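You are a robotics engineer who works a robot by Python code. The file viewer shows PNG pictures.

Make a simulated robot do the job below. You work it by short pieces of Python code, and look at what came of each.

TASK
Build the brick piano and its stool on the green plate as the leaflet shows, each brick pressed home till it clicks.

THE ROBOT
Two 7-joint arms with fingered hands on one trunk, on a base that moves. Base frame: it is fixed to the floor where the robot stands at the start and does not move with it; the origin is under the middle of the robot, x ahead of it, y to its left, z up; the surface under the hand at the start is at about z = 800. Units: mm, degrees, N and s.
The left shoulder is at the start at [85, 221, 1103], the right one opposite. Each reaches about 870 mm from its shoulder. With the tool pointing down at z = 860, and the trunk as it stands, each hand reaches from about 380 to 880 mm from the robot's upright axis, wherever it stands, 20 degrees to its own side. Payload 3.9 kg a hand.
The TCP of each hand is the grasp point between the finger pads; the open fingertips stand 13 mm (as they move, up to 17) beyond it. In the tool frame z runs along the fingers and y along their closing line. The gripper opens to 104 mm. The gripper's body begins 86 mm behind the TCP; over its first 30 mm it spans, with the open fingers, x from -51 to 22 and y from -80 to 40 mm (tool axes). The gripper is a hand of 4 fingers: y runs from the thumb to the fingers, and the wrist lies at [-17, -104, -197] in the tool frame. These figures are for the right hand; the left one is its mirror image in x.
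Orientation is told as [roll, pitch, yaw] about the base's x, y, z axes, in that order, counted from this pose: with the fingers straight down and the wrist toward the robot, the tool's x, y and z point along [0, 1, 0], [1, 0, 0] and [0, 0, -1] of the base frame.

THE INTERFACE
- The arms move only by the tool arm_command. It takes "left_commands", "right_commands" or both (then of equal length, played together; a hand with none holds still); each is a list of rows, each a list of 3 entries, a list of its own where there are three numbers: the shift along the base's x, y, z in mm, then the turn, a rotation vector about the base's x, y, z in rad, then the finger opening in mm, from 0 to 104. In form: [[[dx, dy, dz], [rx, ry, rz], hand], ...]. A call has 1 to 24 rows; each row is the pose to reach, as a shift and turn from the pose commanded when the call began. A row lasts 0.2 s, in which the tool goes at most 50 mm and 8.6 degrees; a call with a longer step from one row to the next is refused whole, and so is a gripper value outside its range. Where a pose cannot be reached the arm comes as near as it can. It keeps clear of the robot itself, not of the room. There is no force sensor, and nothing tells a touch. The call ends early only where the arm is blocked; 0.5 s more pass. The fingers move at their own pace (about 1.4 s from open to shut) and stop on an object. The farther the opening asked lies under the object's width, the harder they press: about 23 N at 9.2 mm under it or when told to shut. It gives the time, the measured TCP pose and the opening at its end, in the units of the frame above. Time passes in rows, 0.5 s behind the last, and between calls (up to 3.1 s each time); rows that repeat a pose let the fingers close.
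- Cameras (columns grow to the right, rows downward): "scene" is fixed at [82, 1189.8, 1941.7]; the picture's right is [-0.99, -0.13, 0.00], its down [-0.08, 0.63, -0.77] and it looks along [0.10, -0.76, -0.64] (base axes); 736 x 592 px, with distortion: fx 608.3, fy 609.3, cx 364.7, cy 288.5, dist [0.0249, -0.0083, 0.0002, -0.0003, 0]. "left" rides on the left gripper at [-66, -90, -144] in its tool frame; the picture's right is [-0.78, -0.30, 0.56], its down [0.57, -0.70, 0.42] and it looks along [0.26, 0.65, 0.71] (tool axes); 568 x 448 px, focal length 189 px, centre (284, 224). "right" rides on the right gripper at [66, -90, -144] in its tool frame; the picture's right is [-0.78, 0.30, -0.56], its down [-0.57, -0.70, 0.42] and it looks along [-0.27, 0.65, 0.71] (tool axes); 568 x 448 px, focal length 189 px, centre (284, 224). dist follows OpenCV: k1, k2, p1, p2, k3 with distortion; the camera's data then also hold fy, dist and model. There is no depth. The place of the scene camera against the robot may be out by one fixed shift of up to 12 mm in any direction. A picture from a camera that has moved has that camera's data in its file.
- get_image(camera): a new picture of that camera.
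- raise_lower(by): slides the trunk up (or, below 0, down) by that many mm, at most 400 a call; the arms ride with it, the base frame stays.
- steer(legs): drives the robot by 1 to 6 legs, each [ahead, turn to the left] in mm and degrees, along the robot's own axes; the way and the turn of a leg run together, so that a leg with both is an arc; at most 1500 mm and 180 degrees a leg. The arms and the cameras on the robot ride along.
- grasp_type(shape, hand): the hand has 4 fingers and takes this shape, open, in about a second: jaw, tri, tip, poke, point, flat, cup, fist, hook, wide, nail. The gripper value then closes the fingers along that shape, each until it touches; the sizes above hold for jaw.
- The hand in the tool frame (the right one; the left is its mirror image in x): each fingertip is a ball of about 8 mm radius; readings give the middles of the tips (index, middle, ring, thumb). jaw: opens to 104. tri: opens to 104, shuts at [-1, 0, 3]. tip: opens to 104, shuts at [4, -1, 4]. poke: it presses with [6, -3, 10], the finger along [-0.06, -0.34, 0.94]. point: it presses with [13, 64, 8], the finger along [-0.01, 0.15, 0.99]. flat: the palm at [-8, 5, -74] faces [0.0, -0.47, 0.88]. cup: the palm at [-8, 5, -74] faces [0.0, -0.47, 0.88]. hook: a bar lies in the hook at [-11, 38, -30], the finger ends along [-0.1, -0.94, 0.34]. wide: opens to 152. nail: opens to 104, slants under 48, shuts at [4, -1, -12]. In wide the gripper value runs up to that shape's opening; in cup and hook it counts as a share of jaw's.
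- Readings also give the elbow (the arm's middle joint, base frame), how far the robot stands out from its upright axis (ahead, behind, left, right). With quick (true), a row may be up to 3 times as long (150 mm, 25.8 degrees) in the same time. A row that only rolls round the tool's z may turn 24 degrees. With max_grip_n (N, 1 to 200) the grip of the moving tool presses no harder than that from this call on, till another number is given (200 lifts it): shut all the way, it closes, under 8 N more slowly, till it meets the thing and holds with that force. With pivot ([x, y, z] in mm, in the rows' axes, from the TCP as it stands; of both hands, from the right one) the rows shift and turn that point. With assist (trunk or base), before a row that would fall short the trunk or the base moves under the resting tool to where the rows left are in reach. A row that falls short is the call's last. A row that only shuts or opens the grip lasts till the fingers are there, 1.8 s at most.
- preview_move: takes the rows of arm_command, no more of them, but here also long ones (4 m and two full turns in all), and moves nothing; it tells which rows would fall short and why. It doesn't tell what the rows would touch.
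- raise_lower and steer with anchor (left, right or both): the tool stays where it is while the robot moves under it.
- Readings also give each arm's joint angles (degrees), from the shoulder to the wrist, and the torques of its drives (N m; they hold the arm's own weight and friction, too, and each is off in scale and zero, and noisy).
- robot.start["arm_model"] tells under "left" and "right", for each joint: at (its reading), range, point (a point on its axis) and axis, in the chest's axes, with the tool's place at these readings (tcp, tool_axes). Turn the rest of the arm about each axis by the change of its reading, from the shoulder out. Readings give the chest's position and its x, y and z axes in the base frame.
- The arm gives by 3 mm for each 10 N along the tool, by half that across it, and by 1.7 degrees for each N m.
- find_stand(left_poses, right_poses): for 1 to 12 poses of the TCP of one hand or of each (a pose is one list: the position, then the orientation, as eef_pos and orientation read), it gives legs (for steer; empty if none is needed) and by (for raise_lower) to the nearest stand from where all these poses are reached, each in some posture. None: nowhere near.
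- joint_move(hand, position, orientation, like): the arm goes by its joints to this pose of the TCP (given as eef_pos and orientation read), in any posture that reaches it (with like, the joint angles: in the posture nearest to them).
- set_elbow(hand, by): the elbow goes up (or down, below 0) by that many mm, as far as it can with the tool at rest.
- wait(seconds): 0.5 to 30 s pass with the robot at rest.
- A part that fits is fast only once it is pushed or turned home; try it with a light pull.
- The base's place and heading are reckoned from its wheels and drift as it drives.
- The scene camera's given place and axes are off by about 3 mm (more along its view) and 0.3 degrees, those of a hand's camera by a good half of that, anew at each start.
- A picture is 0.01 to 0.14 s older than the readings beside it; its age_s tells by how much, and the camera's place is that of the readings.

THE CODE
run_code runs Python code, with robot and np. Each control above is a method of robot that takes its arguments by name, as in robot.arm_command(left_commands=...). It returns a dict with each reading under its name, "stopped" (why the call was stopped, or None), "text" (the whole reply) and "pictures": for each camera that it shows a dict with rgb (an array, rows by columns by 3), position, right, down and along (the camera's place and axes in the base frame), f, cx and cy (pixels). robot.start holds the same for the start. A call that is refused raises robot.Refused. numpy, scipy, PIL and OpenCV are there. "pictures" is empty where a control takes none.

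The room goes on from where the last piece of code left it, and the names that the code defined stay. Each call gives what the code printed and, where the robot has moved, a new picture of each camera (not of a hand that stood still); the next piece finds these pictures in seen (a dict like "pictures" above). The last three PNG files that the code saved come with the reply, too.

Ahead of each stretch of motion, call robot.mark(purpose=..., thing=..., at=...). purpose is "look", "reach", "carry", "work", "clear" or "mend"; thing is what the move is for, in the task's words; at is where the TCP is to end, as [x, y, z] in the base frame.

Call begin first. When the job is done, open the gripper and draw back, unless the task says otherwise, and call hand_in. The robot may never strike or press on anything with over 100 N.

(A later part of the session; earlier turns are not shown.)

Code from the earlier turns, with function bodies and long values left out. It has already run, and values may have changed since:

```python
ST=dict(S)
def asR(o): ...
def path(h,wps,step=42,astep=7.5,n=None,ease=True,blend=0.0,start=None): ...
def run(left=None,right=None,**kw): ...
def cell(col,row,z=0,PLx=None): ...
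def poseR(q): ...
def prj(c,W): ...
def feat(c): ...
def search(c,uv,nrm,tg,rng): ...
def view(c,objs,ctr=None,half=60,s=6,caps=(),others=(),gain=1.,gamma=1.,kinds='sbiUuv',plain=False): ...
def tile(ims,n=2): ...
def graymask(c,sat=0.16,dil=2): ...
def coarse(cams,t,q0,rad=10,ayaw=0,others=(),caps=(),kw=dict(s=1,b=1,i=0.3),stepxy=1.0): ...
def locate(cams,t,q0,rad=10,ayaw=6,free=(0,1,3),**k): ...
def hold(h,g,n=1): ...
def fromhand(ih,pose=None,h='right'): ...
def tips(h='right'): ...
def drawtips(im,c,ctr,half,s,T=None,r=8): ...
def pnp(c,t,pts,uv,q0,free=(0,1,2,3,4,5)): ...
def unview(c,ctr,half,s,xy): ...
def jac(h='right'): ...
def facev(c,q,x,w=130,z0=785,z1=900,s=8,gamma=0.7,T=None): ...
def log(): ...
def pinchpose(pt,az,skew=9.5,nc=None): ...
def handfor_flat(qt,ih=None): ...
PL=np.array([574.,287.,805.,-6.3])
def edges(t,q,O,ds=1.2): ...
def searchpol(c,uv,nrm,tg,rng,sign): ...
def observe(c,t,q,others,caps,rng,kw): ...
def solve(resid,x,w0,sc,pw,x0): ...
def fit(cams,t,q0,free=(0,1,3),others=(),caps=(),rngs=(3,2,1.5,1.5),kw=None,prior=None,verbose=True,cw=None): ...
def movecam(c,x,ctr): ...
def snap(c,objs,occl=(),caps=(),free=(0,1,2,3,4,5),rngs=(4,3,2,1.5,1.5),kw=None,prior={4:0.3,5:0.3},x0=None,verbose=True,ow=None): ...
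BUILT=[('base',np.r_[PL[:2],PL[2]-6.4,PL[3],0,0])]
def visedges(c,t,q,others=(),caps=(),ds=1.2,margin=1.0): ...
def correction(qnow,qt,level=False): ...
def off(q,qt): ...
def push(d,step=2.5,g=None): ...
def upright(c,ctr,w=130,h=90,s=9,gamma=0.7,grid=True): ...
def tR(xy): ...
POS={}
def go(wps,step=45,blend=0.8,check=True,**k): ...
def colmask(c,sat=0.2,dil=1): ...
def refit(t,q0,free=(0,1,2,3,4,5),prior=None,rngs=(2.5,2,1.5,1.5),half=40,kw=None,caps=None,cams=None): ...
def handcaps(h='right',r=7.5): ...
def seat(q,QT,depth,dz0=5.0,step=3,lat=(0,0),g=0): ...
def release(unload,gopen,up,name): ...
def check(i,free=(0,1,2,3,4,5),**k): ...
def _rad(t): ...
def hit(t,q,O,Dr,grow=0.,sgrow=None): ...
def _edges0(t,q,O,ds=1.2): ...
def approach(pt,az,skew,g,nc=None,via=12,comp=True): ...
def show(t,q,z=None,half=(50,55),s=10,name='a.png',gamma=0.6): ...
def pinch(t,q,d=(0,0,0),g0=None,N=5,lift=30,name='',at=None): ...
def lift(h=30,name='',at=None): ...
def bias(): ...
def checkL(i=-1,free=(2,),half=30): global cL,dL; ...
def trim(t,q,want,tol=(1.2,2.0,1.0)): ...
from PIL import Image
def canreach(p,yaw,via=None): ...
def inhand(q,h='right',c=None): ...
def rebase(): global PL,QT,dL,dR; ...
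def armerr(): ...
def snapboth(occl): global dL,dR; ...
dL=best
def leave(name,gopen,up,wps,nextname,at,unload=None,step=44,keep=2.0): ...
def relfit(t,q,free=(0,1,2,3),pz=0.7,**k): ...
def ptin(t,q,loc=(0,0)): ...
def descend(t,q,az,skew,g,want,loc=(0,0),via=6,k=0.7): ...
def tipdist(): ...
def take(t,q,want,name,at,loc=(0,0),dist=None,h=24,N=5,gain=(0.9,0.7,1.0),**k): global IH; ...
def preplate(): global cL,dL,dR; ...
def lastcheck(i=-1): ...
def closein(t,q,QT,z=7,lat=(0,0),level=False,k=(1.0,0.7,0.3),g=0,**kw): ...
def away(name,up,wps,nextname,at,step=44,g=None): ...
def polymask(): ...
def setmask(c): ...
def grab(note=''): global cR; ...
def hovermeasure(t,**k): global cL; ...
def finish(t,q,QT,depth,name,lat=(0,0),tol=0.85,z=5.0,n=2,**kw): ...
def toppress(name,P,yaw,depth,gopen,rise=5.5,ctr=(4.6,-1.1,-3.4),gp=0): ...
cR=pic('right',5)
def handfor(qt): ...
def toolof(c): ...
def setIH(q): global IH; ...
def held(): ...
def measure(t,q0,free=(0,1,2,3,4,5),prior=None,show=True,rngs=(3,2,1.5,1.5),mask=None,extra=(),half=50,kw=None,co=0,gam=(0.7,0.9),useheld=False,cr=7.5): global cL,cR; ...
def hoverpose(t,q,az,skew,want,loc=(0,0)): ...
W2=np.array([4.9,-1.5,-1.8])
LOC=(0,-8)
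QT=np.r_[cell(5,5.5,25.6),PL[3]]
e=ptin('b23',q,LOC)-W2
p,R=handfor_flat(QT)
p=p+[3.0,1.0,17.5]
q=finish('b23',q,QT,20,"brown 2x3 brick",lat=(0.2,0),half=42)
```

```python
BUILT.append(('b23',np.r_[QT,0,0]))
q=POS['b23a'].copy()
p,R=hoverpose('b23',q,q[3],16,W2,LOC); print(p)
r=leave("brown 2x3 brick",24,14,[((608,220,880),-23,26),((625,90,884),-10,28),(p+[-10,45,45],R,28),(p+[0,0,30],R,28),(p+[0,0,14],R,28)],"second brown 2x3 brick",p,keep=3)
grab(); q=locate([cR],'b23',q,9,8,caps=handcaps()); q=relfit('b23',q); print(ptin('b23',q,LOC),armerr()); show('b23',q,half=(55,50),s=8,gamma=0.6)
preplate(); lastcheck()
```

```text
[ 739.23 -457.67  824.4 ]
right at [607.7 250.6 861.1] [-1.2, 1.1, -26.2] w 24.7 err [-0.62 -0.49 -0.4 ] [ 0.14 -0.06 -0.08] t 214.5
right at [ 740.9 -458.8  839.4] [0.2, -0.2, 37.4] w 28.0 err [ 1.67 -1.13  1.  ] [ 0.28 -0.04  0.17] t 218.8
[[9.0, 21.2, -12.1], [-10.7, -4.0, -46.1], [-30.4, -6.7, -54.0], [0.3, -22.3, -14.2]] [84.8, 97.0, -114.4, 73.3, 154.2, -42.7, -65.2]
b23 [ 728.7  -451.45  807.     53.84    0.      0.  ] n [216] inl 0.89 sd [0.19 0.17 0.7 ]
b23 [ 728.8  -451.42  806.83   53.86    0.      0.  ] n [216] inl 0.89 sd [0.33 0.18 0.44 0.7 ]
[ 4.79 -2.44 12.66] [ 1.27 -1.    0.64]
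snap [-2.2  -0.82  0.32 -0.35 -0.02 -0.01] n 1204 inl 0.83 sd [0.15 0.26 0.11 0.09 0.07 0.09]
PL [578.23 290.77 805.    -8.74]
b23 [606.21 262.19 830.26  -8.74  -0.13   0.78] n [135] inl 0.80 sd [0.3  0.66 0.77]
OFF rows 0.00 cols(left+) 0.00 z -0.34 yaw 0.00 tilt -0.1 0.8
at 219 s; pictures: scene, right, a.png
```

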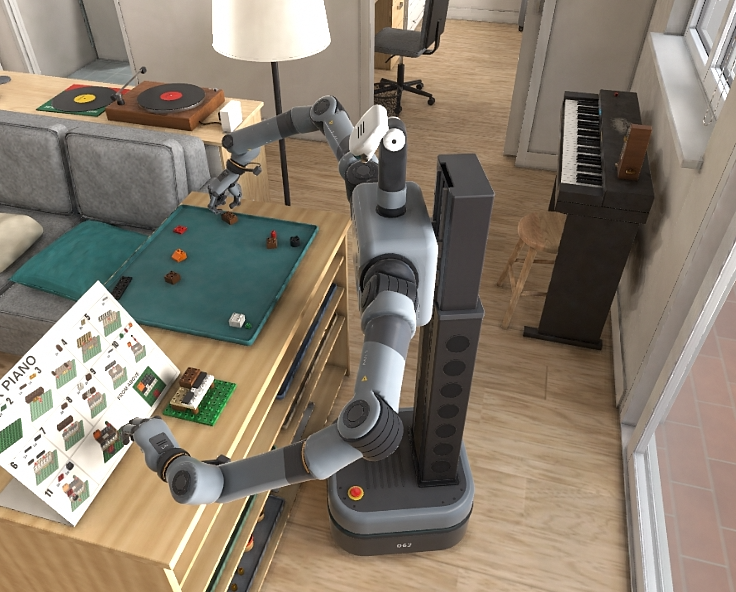

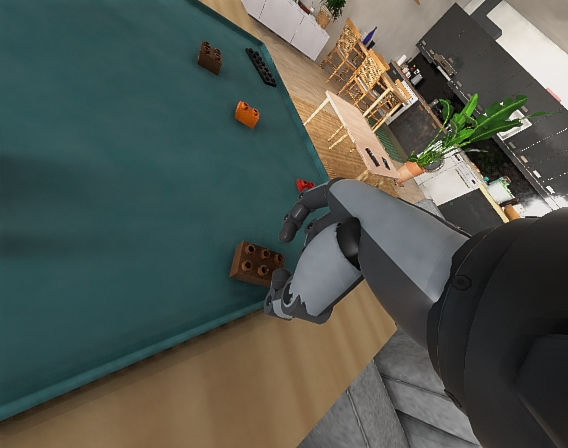

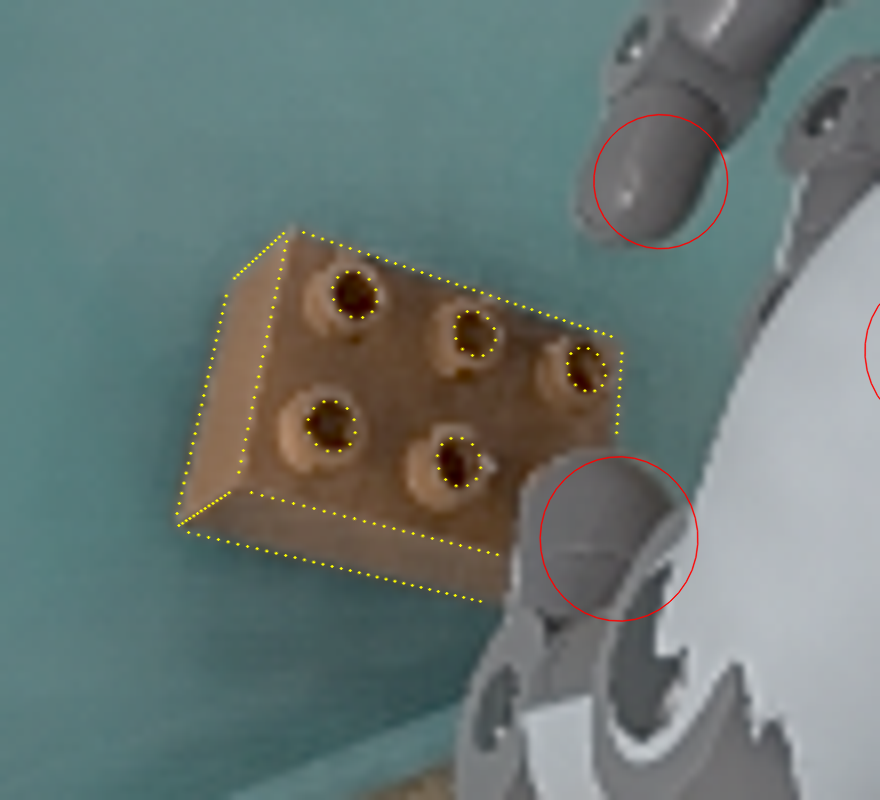

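```python
QT=np.r_[cell(2,5.5,25.6),PL[3]]
W2=np.array([4.6,-1.7,-2.1])
q=descend('b23',q,q[3],16.3,28,W2,LOC,via=7,k=0.5)
e=ptin('b23',q,LOC)-W2; assert np.abs(e).max()<3
q=take('b23',q,W2,"second brown 2x3 brick",QT[:3]+[0,0,18],LOC,dist=(31,37)); show('b23',q,half=(55,50),s=8,gamma=0.6)
```

```text
right at [ 739.5 -458.4  823. ] [0.1, -0.1, 37.4] w 28.0 err [ 0.32 -0.01 -0.97] [ 0.14 -0.02 -0.16] t 220.0
[[9.0, 21.2, -12.1], [-10.7, -4.0, -46.1], [-30.4, -6.7, -54.0], [0.3, -22.3, -14.2]]
b23 [ 730.81 -451.49  806.85   53.87    0.      0.  ] n [188] inl 0.89 sd [0.36 0.18 0.44 0.69]
top point in hand [ 3.77  0.14 -2.3 ] want [ 4.6 -1.7 -2.1] armerr [ 0.3  -0.45 -0.6 ]
trim [1.48 0.19 0.2 ]
right at [ 740.9 -458.4  825. ] [0.1, -0.1, 37.4] w 15.1 err [ 0.24 -0.2   0.83] [ 0.14 -0.02 -0.16] t 222.1
[[7.6, 13.2, -11.3], [-11.1, -2.7, -54.4], [-30.2, -5.7, -62.0], [-0.1, -19.0, -12.9]] [9.56, 5.31, 6.94, -3.31, -0.24, -0.17, -0.01]
tip distance 33.1
b23 [ 729.05 -450.45  806.69   53.22   -0.14   -0.03] n [180] inl 0.88 sd [0.41 0.28 0.44 0.78 0.55 0.59]
top point in hand [ 4.85 -1.62 -1.66]
right at [ 739. -460.  848.] [0.1, -0.1, 37.4] w 14.3 err [-1.66 -1.8  -0.17] [ 0.14 -0.02 -0.16] t 223.2
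[[7.6, 13.2, -11.3], [-11.2, -3.2, -51.9], [-30.5, -5.7, -61.2], [-0.1, -19.0, -12.9]]
tip distance 33.1
b23 [ 728.86 -451.79  830.27   53.07   -0.8    -0.44] n [189] inl 0.86 sd [0.53 0.39 0.59 0.8  0.95 1.06]
top point in hand [ 5.03 -2.08 -0.83]
at 223 s; pictures: scene, right, a.png
```

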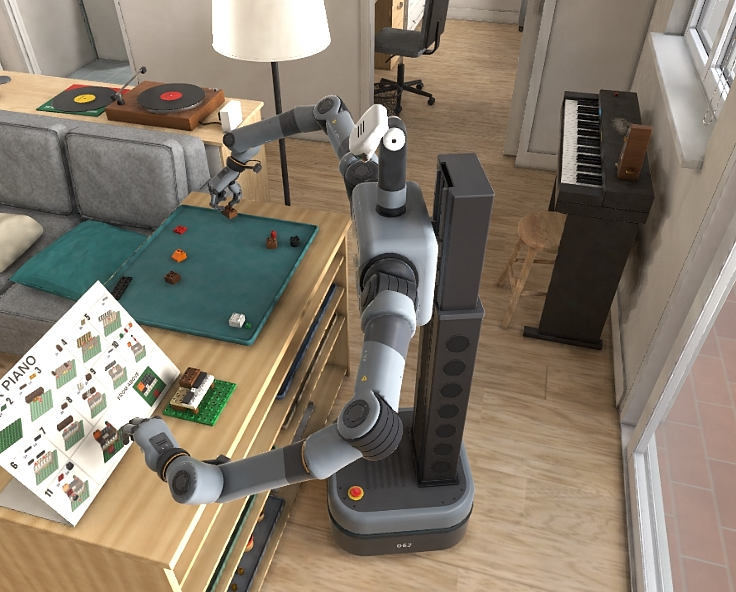

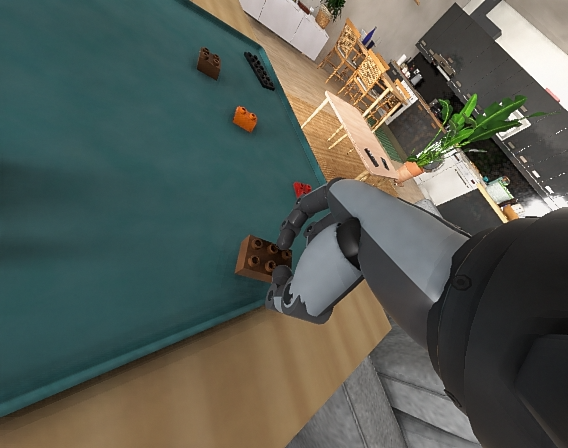

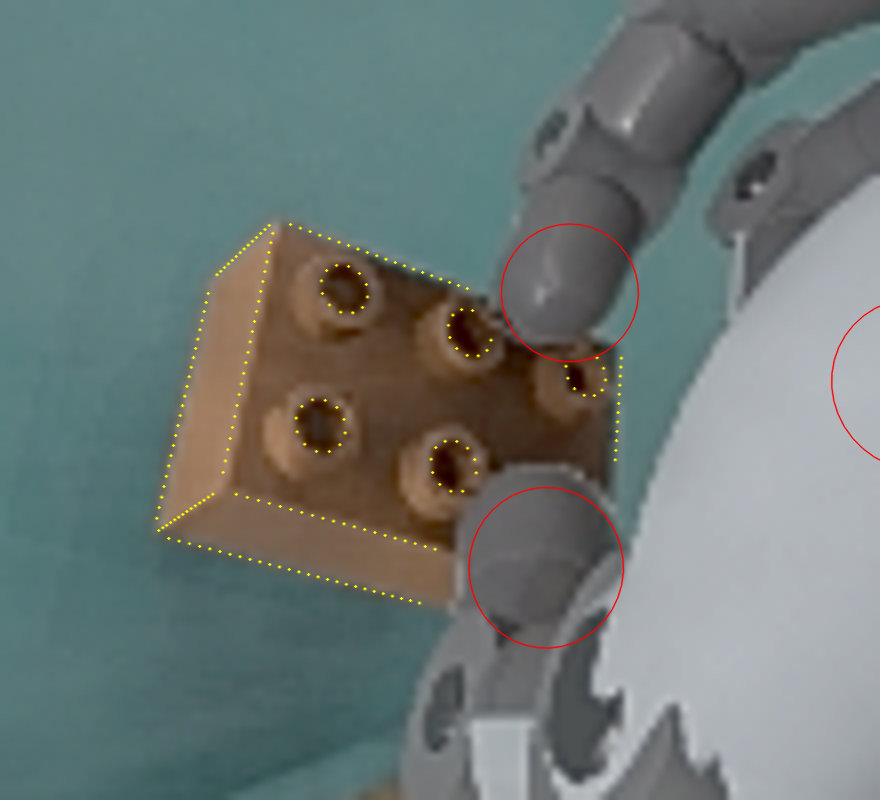

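```python
def plateoff(r,c,z=0): return poseR(np.r_[PL,0,0])@np.array([r,c,z],float)
BI=np.array([1.3,1.5,0])
p,R=handfor_flat(QT); p=p+BI+plateoff(2.5,4.5,17); print(p)
r=go([((725,-420,878),34,0),((620,120,898),-15,0),(p+[0,-12,26],R,0),(p+[0,0,16],R,0),(p,R,0)],step=42)
q=hovermeasure('b23',half=42); setIH(q)
```

```text
[616.5  302.17 866.09]
right at [615.1 302.8 865.8] [-0.2, -0.1, -24.1] w 13.0 err [-1.4   0.63 -0.29] [-0.22 -0.01  0.3 ] t 228.5
[[7.6, 13.2, -11.3], [-11.0, -3.3, -55.2], [-30.1, -4.9, -62.7], [0.0, -17.8, -13.4]] [96.4, 0.2, -91.2, 70.1, 67.3, -93.8, 126.7]
snap [-2.55 -0.04 -0.03 -0.27  0.03 -0.01] n 549 inl 0.85 sd [0.08 0.18 0.35 0.1  0.12 0.13]
snap [-1.55 -0.76  0.36 -0.02  0.02 -0.01] n 1157 inl 0.82 sd [0.15 0.28 0.12 0.09 0.08 0.09]
snap [-2.55 -0.04 -0.03 -0.27  0.04 -0.02] n 540 inl 0.86 sd [0.08 0.19 0.35 0.1  0.12 0.13]
snap [-1.56 -0.71  0.38 -0.01  0.03 -0.01] n 1149 inl 0.81 sd [0.15 0.28 0.12 0.09 0.08 0.09]
b23 [613.43 314.87 847.24  -8.75   1.02   3.  ] n [185, 152] inl 0.83 sd [0.22 0.23 0.24 0.47 0.51 0.72]
OFF rows -0.87 cols(left+) 5.17 z 16.64 yaw -0.01 tilt 1.0 3.0
armerr [-1.28  0.24 -0.39]
at 229 s; pictures: scene, right, a.png
```

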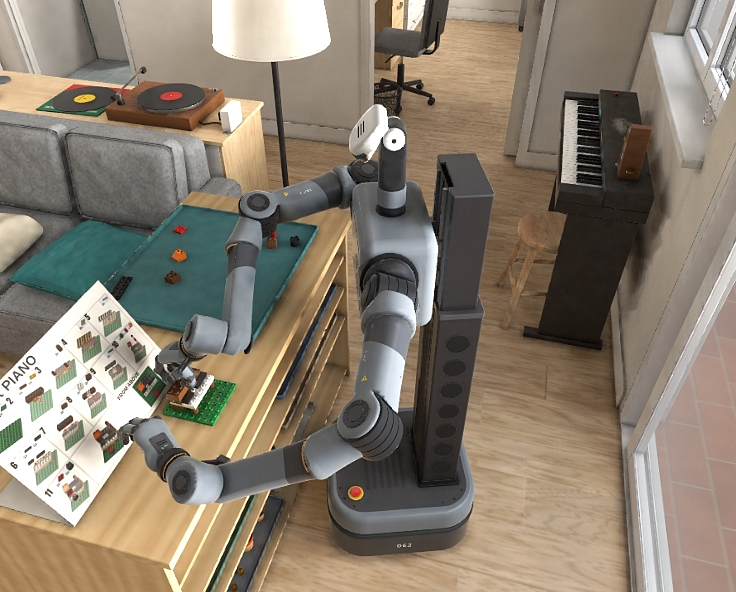

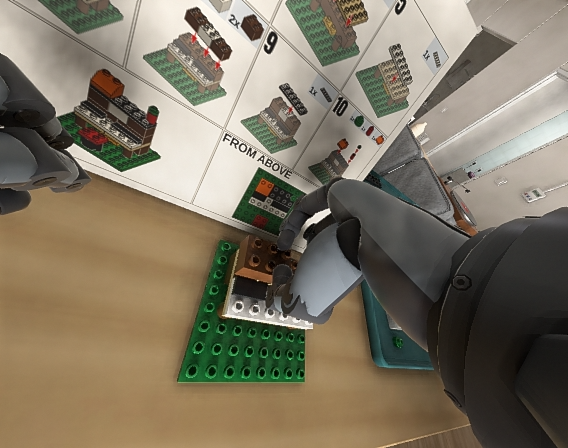

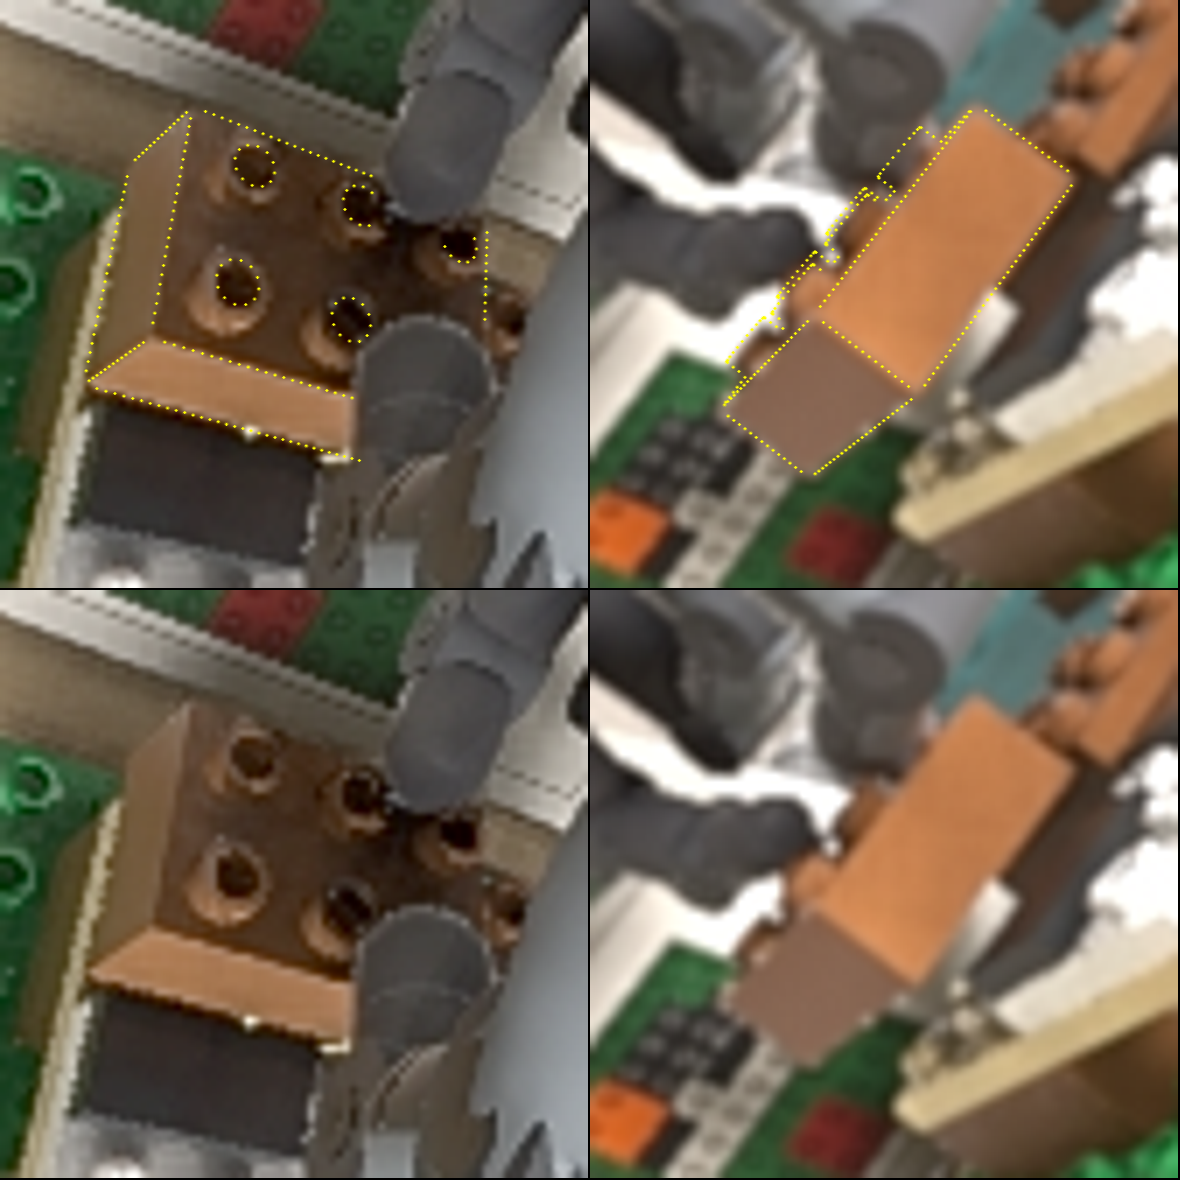

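```python
def closein(t,q,QT,z=7,lat=(0,0),level=False,k=(0.4,0.4,0.3),g=0,via=None,**kw):
    M=poseR(np.r_[QT[:4],0,0]); wps=[]; e=armerr()*k
    for l in ([via] if via is not None else [])+[(lat[0],lat[1],z)]:
        qt=QT.copy(); qt[:3]+=M@l; p,R=correction(q,qt,level); wps.append((p+e,R,g))
    run(right=path('right',wps,step=5,blend=0.2))
    q=measure(t,np.r_[qt,(0,0) if level else q[4:]],**kw); d=off(q,QT); print('armerr',armerr()); return q,d
q,d=closein('b23',q,QT,z=6.0,lat=(1.1,1.1),level=True,via=(1.8,3.0,14.5),half=42)
print(ST['right_fingertips'])
```

```text
right at [616.5 300.1 856.6] [-0.3, -3.3, -24.1] w 13.0 err [0.1  1.68 0.91] [-0.17 -0.08  0.25] t 229.5
snap [-2.46  0.06 -0.44 -0.29  0.   -0.  ] n 538 inl 0.90 sd [0.08 0.18 0.32 0.09 0.12 0.12]
snap [-1.51 -0.96  0.31 -0.04 -0.   -0.01] n 1113 inl 0.84 sd [0.15 0.27 0.11 0.09 0.07 0.09]
b23 [615.73 310.91 837.29  -8.68   0.1   -0.44] n [179, 120] inl 0.79 sd [0.29 0.26 0.31 0.51 0.6  0.79]
OFF rows 2.01 cols(left+) 1.60 z 6.69 yaw 0.05 tilt 0.1 -0.4
armerr [-0.02  0.72  1.04]
[[7.6, 13.2, -11.3], [-11.0, -3.3, -55.2], [-30.1, -4.9, -62.7], [0.0, -17.8, -13.4]]
at 229 s; pictures: scene, right, a.png
```

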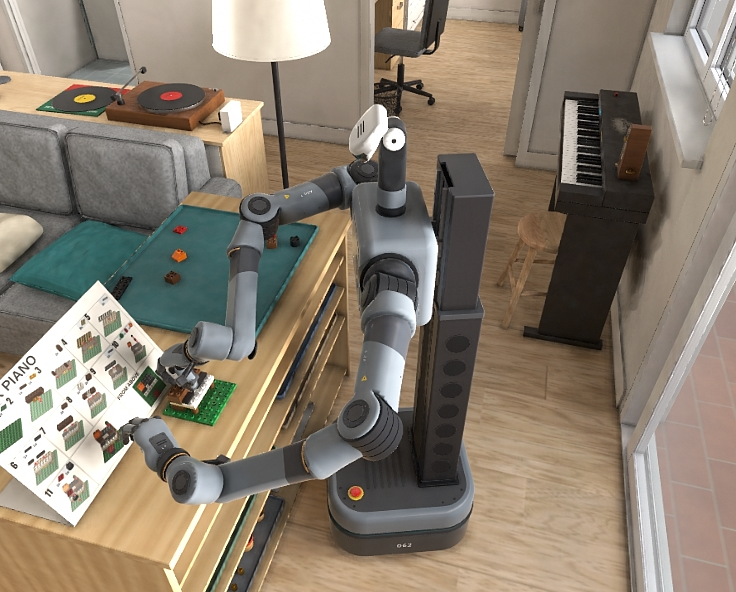

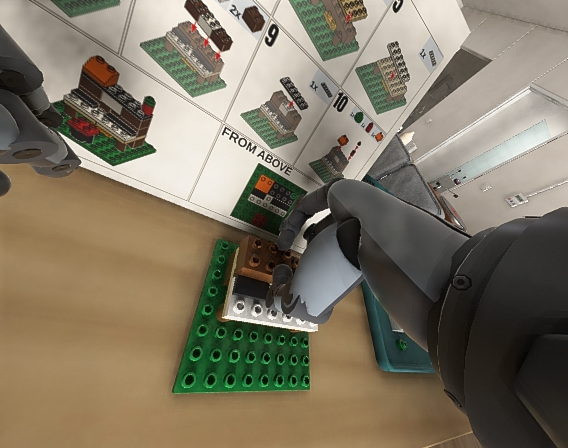

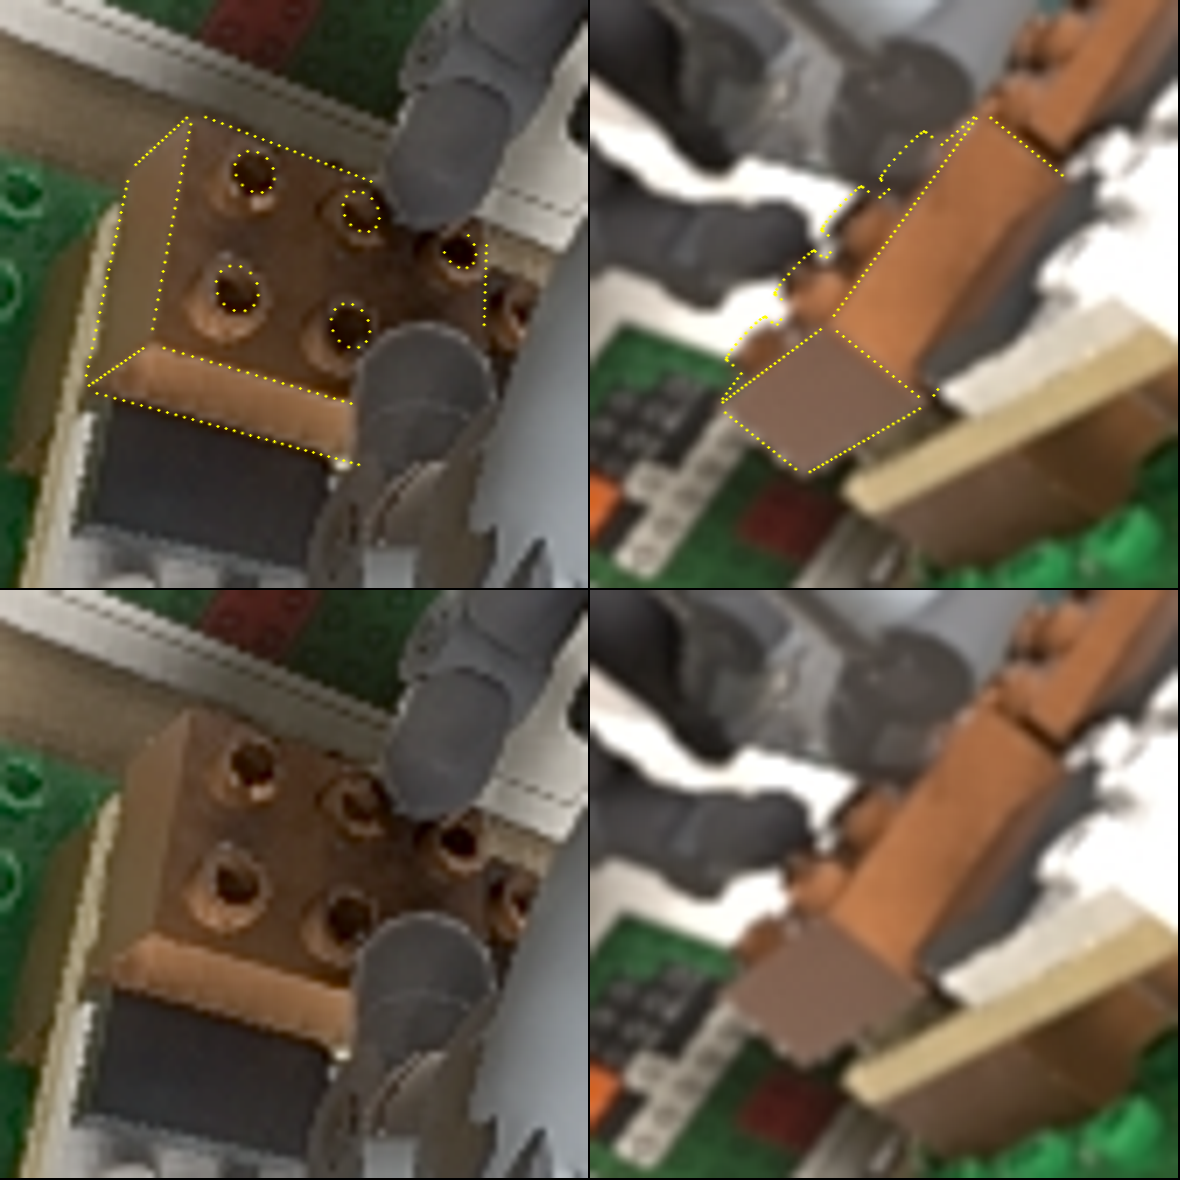

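```python
q=finish('b23',q,QT,21,"second brown 2x3 brick",lat=(0.25,0.25),half=42)
```

```text
right at [613.  297.6 853.6] [-0.3, -3.3, -24.1] w 13.0 err [-1.45  0.24 -0.4 ] [-0.17 -0.08  0.31] t 230.0
snap [-2.41 -1.58 -0.01 -0.58 -0.01  0.  ] n 542 inl 0.90 sd [0.08 0.17 0.3  0.09 0.12 0.12]
snap [-0.54 -0.89  0.29 -0.4  -0.01 -0.01] n 1103 inl 0.83 sd [0.15 0.26 0.11 0.09 0.08 0.09]
b23 [613.44 310.46 834.99  -8.78   0.82   0.38] n [161, 115] inl 0.77 sd [0.36 0.28 0.3  0.57 0.61 0.85]
OFF rows -0.19 cols(left+) 0.81 z 4.39 yaw -0.05 tilt 0.8 0.4
armerr [-0.87  0.98 -0.22]
right at [612.6 298.3 844.6] [0.6, -3.5, -24.5] w 18.8 err [-2.21  1.56 15.99] [ 0.56 -0.63 -0.09] t 232.3
[[8.7, 15.1, -12.4], [-11.0, -3.3, -55.2], [-30.1, -4.9, -62.7], [0.1, -18.3, -14.9]] [3.14, 2.28, -0.38, 0.17, 2.6, 0.88, -0.39]
snap [-1.74 -0.01  0.2  -0.42  0.02 -0.01] n 552 inl 0.90 sd [0.07 0.17 0.3  0.09 0.12 0.12]
snap [-1.14 -0.68  0.34 -0.35 -0.   -0.03] n 1085 inl 0.82 sd [0.16 0.28 0.12 0.09 0.08 0.09]
b23 [613.67 309.43 831.1   -9.14  -0.51  -0.07] n [155, 97] inl 0.81 sd [0.41 0.25 0.37 0.6  0.72 0.92]
OFF rows 0.20 cols(left+) -0.17 z 0.50 yaw -0.40 tilt -0.5 -0.1
at 232 s; pictures: scene, right, a.png
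```

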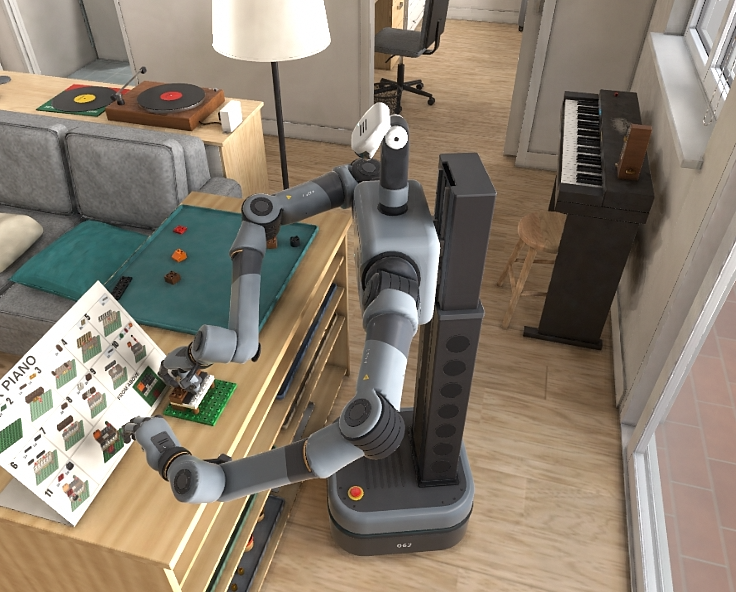

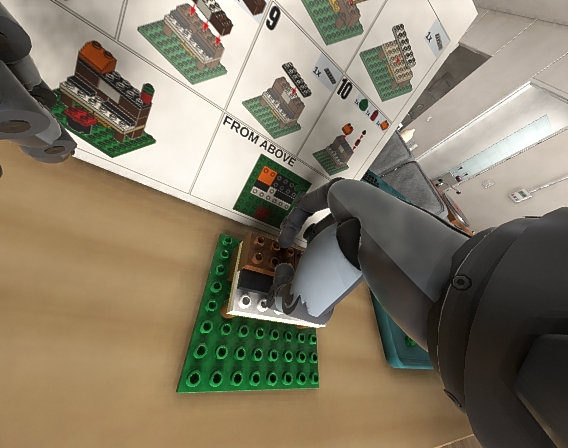

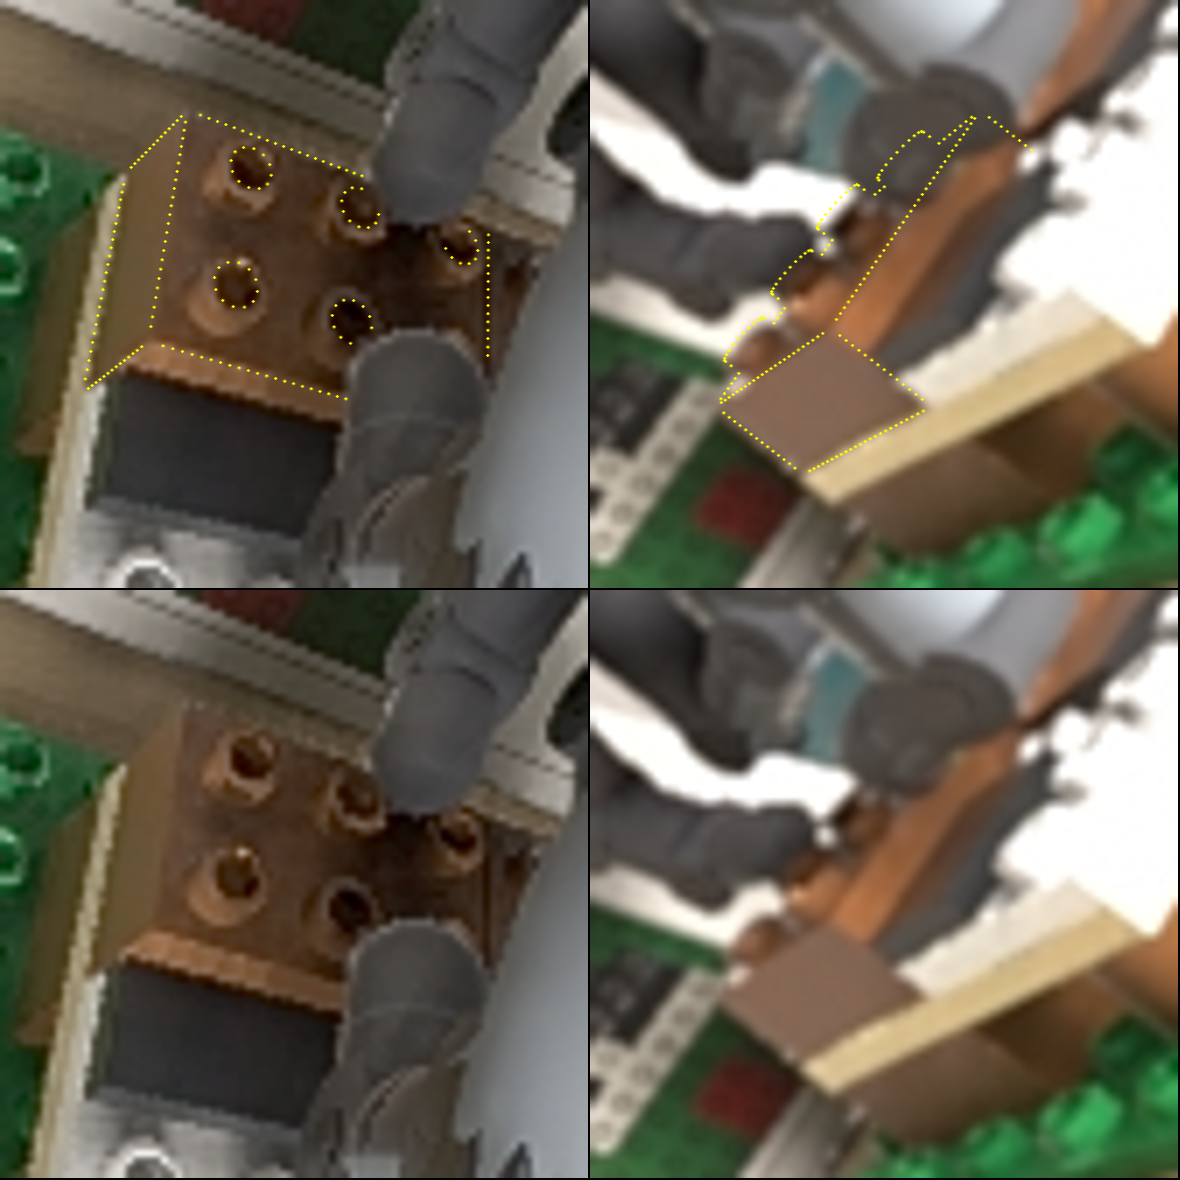

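```python
BUILT.append(('b23',np.r_[QT,0,0]))
q=POS['b22a'].copy()
p,R=hoverpose('b22',q,q[3],16,W2); print(p)
r=leave("second brown 2x3 brick",25,15,[((610,265,882),-25,26),((622,120,884),-30,28),(p+[-30,40,45],R,28),(p+[0,0,30],R,28),(p+[0,0,14],R,28)],"brown 2x2 brick",p,keep=3)
grab(); q=locate([cR],'b22',q,9,8,caps=handcaps()); q=relfit('b22',q); print(ptin('b22',q),armerr()); show('b22',q,half=(45,45),s=9,gamma=0.6)
preplate(); lastcheck()
Image.fromarray(upright(dL,cell(3.5,4,25),150,100,7)).save('b.png')
```

```text
[ 800.11 -128.5   824.1 ]
right at [615.4 296.9 861.4] [-0.3, -3.2, -24.3] w 25.7 err [0.59 0.16 0.8 ] [-0.13  0.02  0.06] t 234.3
right at [ 800.2 -129.1  837.9] [0.0, 0.3, -40.9] w 27.3 err [ 0.09 -0.6  -0.2 ] [0.2  0.23 0.25] t 237.5
[[8.8, 20.8, -12.6], [-10.9, -2.5, -45.2], [-30.1, -7.1, -53.6], [-0.1, -22.1, -12.6]] [83.1, 63.6, -100.2, 100.8, 56.4, -76.1, 118.2]
b22 [ 803.41 -123.35  807.    -23.58    0.      0.  ] n [140] inl 0.93 sd [0.21 0.25 1.14]
b22 [ 803.42 -123.42  806.9   -23.59    0.      0.  ] n [140] inl 0.93 sd [0.23 0.38 0.45 1.14]
[ 5.83 -0.1  12.24] [-0.14 -0.02  0.02]
snap [-1.92  0.01  0.19 -0.76 -0.06  0.  ] n 1311 inl 0.80 sd [0.14 0.25 0.1  0.09 0.07 0.09]
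PL [578.64 289.58 805.    -8.08]
b23 [613.69 308.85 830.76  -8.08   0.58   0.07] n [166] inl 0.60 sd [0.28 0.57 0.79]
OFF rows 0.00 cols(left+) 0.00 z 0.16 yaw 0.00 tilt 0.6 0.1
at 237 s; pictures: scene, right, a.png, b.png
```

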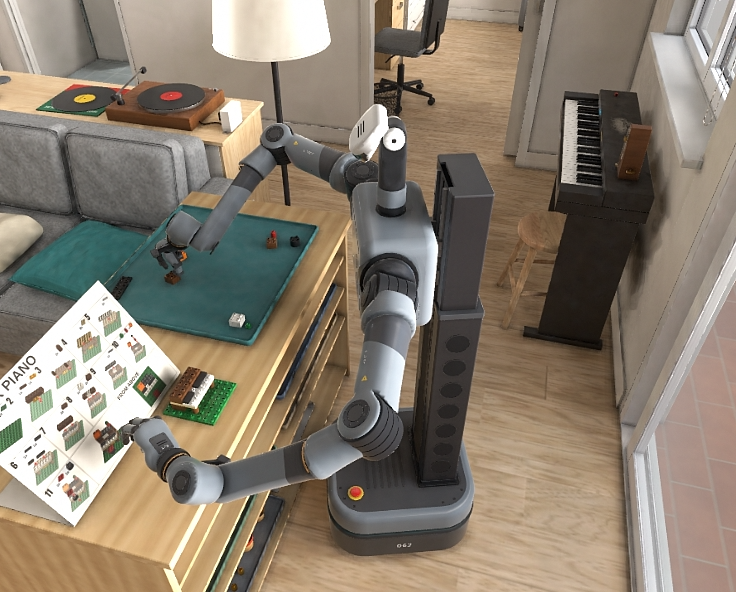

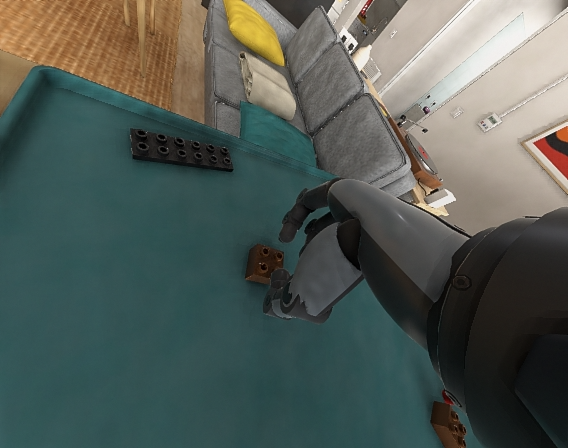

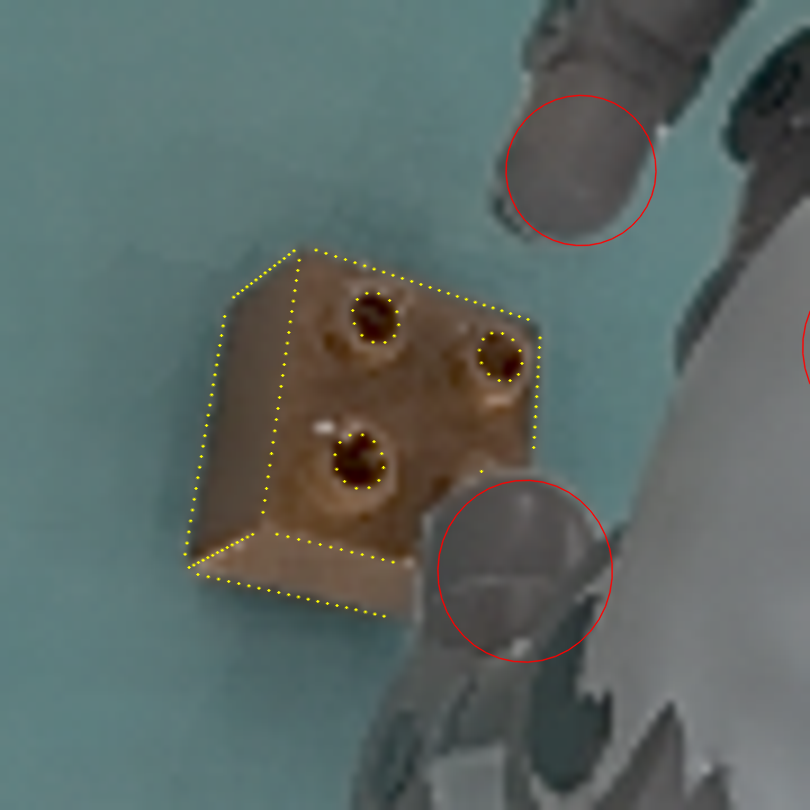

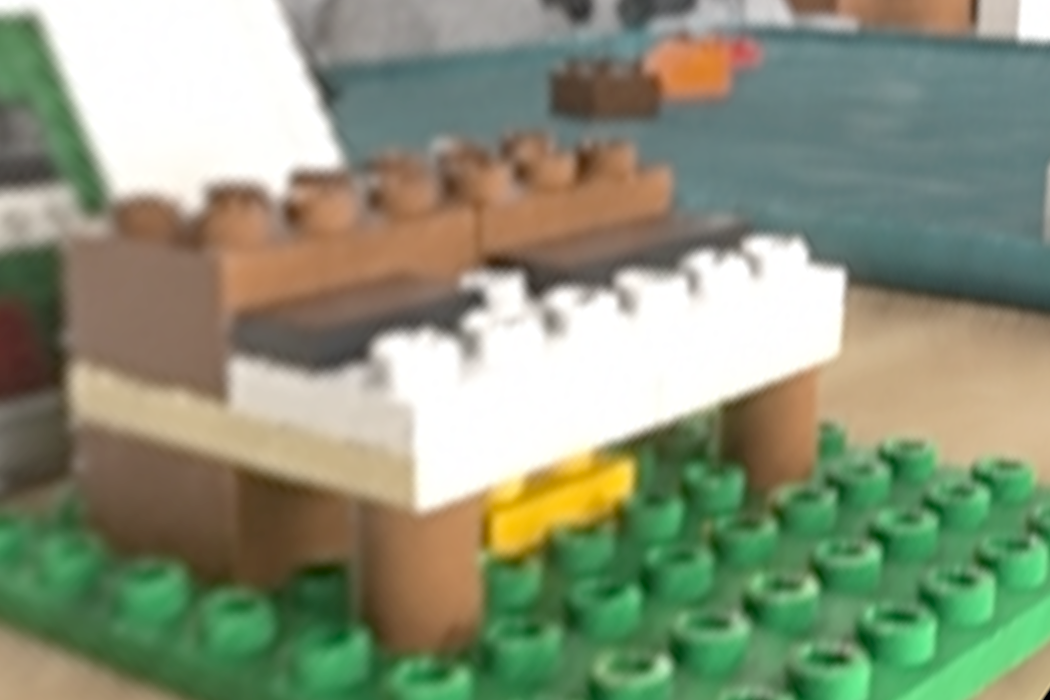

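```python
QT=np.r_[cell(5.5,5.5,44.8),PL[3]]
W2=np.array([4.6,-1.7,-2.5])
q=descend('b22',q,q[3],16.3,28,W2,via=7,k=0.5)
e=ptin('b22',q)-W2; assert np.abs(e).max()<3
q=take('b22',q,W2,"brown 2x2 brick",QT[:3]+[0,0,18],dist=(31,37))
assert 31<tipdist()<37 and q[2]>825 and fit.info['inl']>0.75
p,R=handfor_flat(QT); p=p+BI+plateoff(0,0,12); print(p)
r=go([((785,-105,880),-38,0),((622,120,902),-28,0),(p+[0,-25,20],R,0),(p+[0,0,8],R,0),(p,R,0)],step=42)
q=hovermeasure('b22',half=37); setIH(q)
```

```text
right at [ 802.2 -128.7  825.8] [0.0, 0.2, -40.1] w 27.3 err [ 0.12 -0.09  2.43] [ 0.13  0.15 -0.21] t 238.5
[[8.8, 20.8, -12.6], [-10.9, -2.5, -45.2], [-30.1, -7.1, -53.6], [-0.1, -22.1, -12.6]]
b22 [ 803.41 -125.96  806.98  -23.59    0.      0.  ] n [129] inl 0.89 sd [0.23 0.4  0.45 1.11]
top point in hand [ 3.27 -1.08 -0.89] want [ 4.6 -1.7 -2.5] armerr [ 0.08 -0.31  2.17]
trim [-0.44 -1.2  -1.61]
right at [ 801.1 -130.1  824.1] [0.1, 0.1, -40.1] w 15.3 err [-0.54 -0.29  2.34] [ 0.14  0.01 -0.21] t 239.6
[[8.2, 11.1, -10.9], [-10.9, -2.5, -45.2], [-30.1, -7.1, -53.6], [-0.7, -20.9, -13.7]] [15.9, 4.57, 8.2, -0.79, -0.74, -0.28, -0.06]
tip distance 33.2
b22 [ 802.58 -123.68  806.87  -25.23   -0.12   -0.01] n [111] inl 0.92 sd [0.33 0.45 0.45 1.22 0.6  0.62]
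top point in hand [ 4.37 -3.79 -3.03]
right at [ 801.5 -131.6  846.2] [0.0, 0.2, -40.1] w 14.3 err [-0.14 -1.79  0.44] [ 0.13  0.15 -0.21] t 240.8
[[7.7, 13.2, -11.5], [-11.3, -3.3, -53.6], [-30.2, -5.8, -60.8], [0.2, -18.8, -13.3]]
tip distance 32.9
b22 [ 802.69 -126.6   829.93  -24.35   -1.08    0.29] n [115] inl 0.92 sd [0.56 0.66 0.63 1.26 1.31 1.64]
top point in hand [ 4.57 -1.63 -2.64]
[606.86 250.44 878.36]
right at [608.  252.1 878.1] [-0.2, -0.2, -23.7] w 13.3 err [ 1.14  1.66 -0.26] [-0.26 -0.1   0.12] t 243.9
[[7.7, 13.2, -11.5], [-10.8, -3.9, -53.8], [-30.6, -5.3, -62.3], [0.2, -18.8, -13.3]] [96.5, 12.2, -91.6, 88.4, 67.4, -95.7, 132.2]
snap [-1.96 -0.66  0.26  0.02 -0.06 -0.01] n 810 inl 0.91 sd [0.07 0.09 0.27 0.07 0.11 0.12]
snap [-1.47 -1.12  0.13 -0.12 -0.06 -0.01] n 1314 inl 0.78 sd [0.15 0.24 0.1  0.09 0.07 0.09]
snap [-1.96 -0.66  0.27  0.02 -0.05 -0.01] n 809 inl 0.91 sd [0.07 0.09 0.27 0.07 0.11 0.12]
snap [-1.48 -1.16  0.12 -0.13 -0.08 -0.01] n 1311 inl 0.80 sd [0.15 0.24 0.1  0.09 0.07 0.09]
b22 [604.89 255.83 861.47  -6.56   0.4   -0.64] n [101, 130] inl 0.89 sd [0.28 0.33 0.29 0.69 0.9  0.92]
OFF rows -1.26 cols(left+) 2.27 z 11.67 yaw 1.52 tilt 0.4 -0.6
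armerr [ 0.76  1.41 -0.49]
at 244 s; pictures: scene, right, a.png
```

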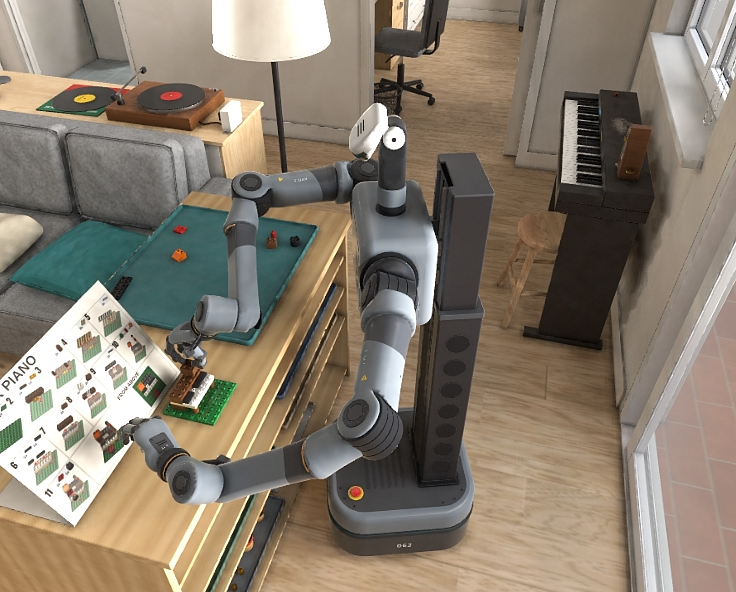

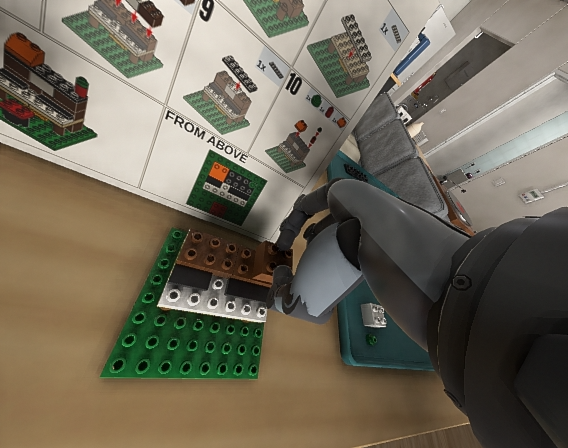

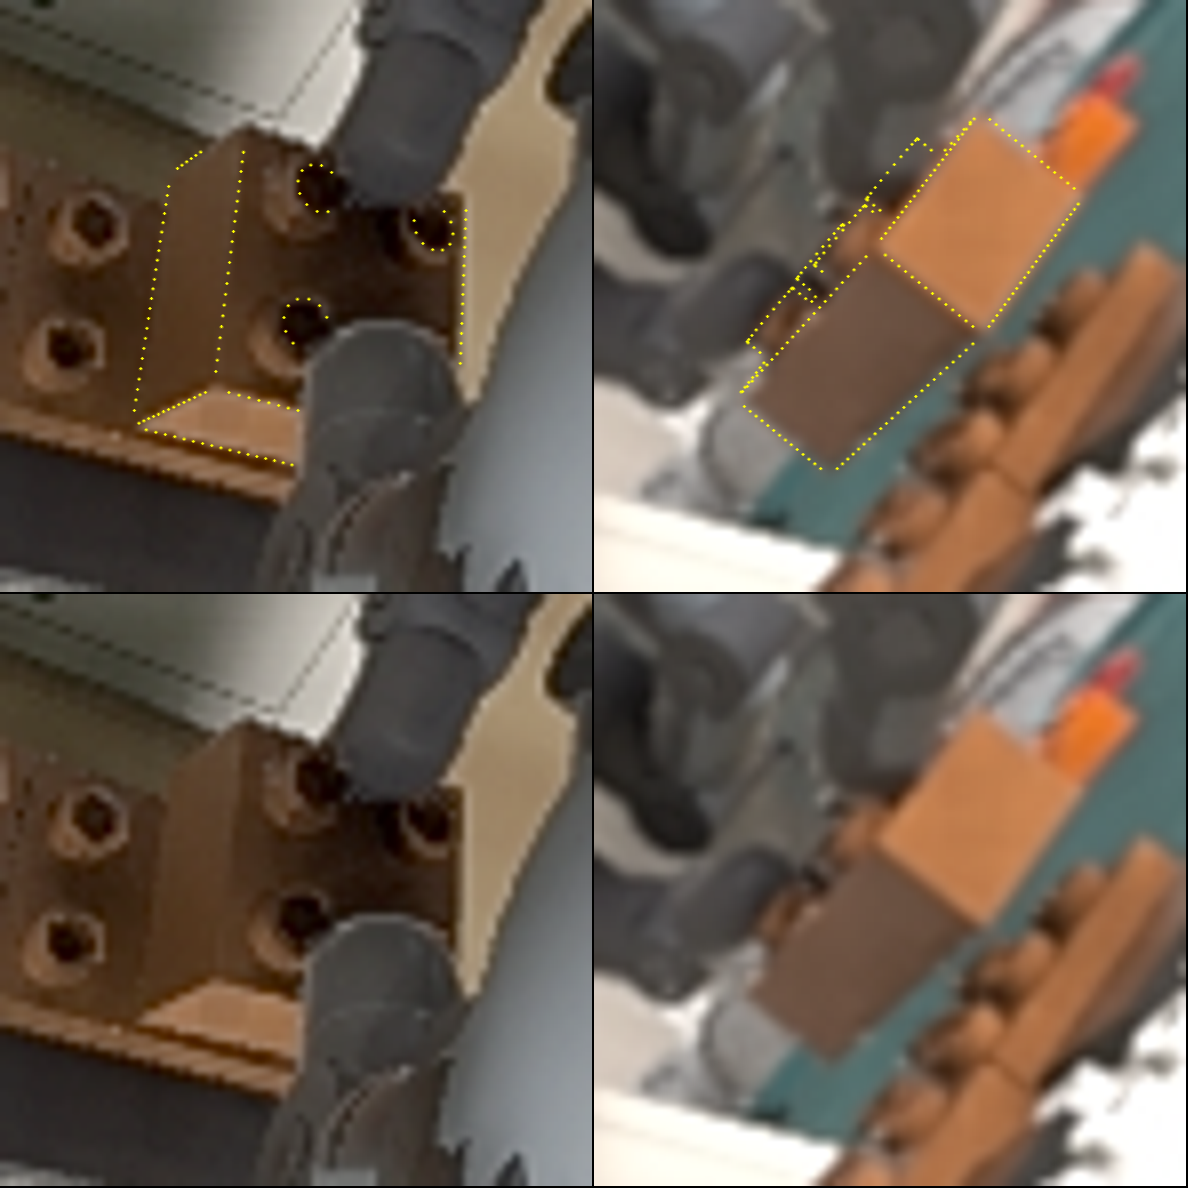

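```python
q,d=closein('b22',q,QT,z=5.8,half=37)
q=finish('b22',q,QT,15,"brown 2x2 brick",half=37)
```

```text
right at [608.2 248.  873. ] [-0.2, -0.1, -25.4] w 13.3 err [ 0.21 -0.5   0.66] [-0.22 -0.   -0.06] t 244.8
snap [-2.09 -1.   -0.39  0.2  -0.06  0.  ] n 811 inl 0.91 sd [0.06 0.09 0.26 0.07 0.11 0.12]
snap [-1.55 -1.09  0.2  -0.08 -0.07 -0.01] n 1290 inl 0.81 sd [0.15 0.24 0.1  0.09 0.07 0.09]
b22 [606.67 252.94 855.75  -9.11  -0.02  -0.99] n [105, 127] inl 0.89 sd [0.27 0.34 0.27 0.69 0.9  0.87]
OFF rows 0.90 cols(left+) -0.35 z 5.95 yaw -1.04 tilt -0.0 -1.0
armerr [ 0.36 -0.01  0.5 ]
right at [608.2 248.1 872.1] [-0.2, -0.2, -24.4] w 13.3 err [ 0.96 -0.9   0.7 ] [-0.26 -0.1  -0.09] t 245.3
snap [-2.28 -1.62 -0.47 -0.   -0.06 -0.02] n 822 inl 0.92 sd [0.07 0.08 0.26 0.07 0.11 0.12]
snap [-1.51 -1.16  0.19 -0.11 -0.07  0.  ] n 1282 inl 0.83 sd [0.15 0.24 0.1  0.09 0.07 0.09]
b22 [605.97 253.12 855.68  -7.98   0.33  -1.13] n [106, 128] inl 0.92 sd [0.28 0.35 0.28 0.68 0.89 0.89]
OFF rows 0.19 cols(left+) -0.26 z 5.88 yaw 0.10 tilt 0.3 -1.1
armerr [ 0.89 -0.24  0.98]
right at [607.3 250.  864.8] [0.9, -0.5, -24.6] w 17.3 err [ 0.22  0.72 14.28] [ 0.61 -0.83 -0.19] t 247.1
[[8.2, 14.3, -12.4], [-10.5, -3.1, -55.0], [-30.0, -4.5, -62.3], [-0.6, -18.2, -14.7]] [4.96, -0.39, 1.39, 0.29, 1.81, 1.45, -0.29]
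snap [-1.42 -2.05 -0.03  0.1  -0.12  0.03] n 804 inl 0.91 sd [0.06 0.08 0.24 0.07 0.11 0.12]
snap [-0.94 -1.48  0.09  0.12 -0.13 -0.02] n 1283 inl 0.79 sd [0.15 0.25 0.1  0.09 0.07 0.09]
b22 [605.72 253.61 850.11  -8.81   0.04   0.38] n [83, 100] inl 0.80 sd [0.36 0.42 0.37 0.69 1.09 1.01]
OFF rows -0.13 cols(left+) 0.19 z 0.31 yaw -0.74 tilt 0.0 0.4
at 247 s; pictures: scene, right, a.png
```

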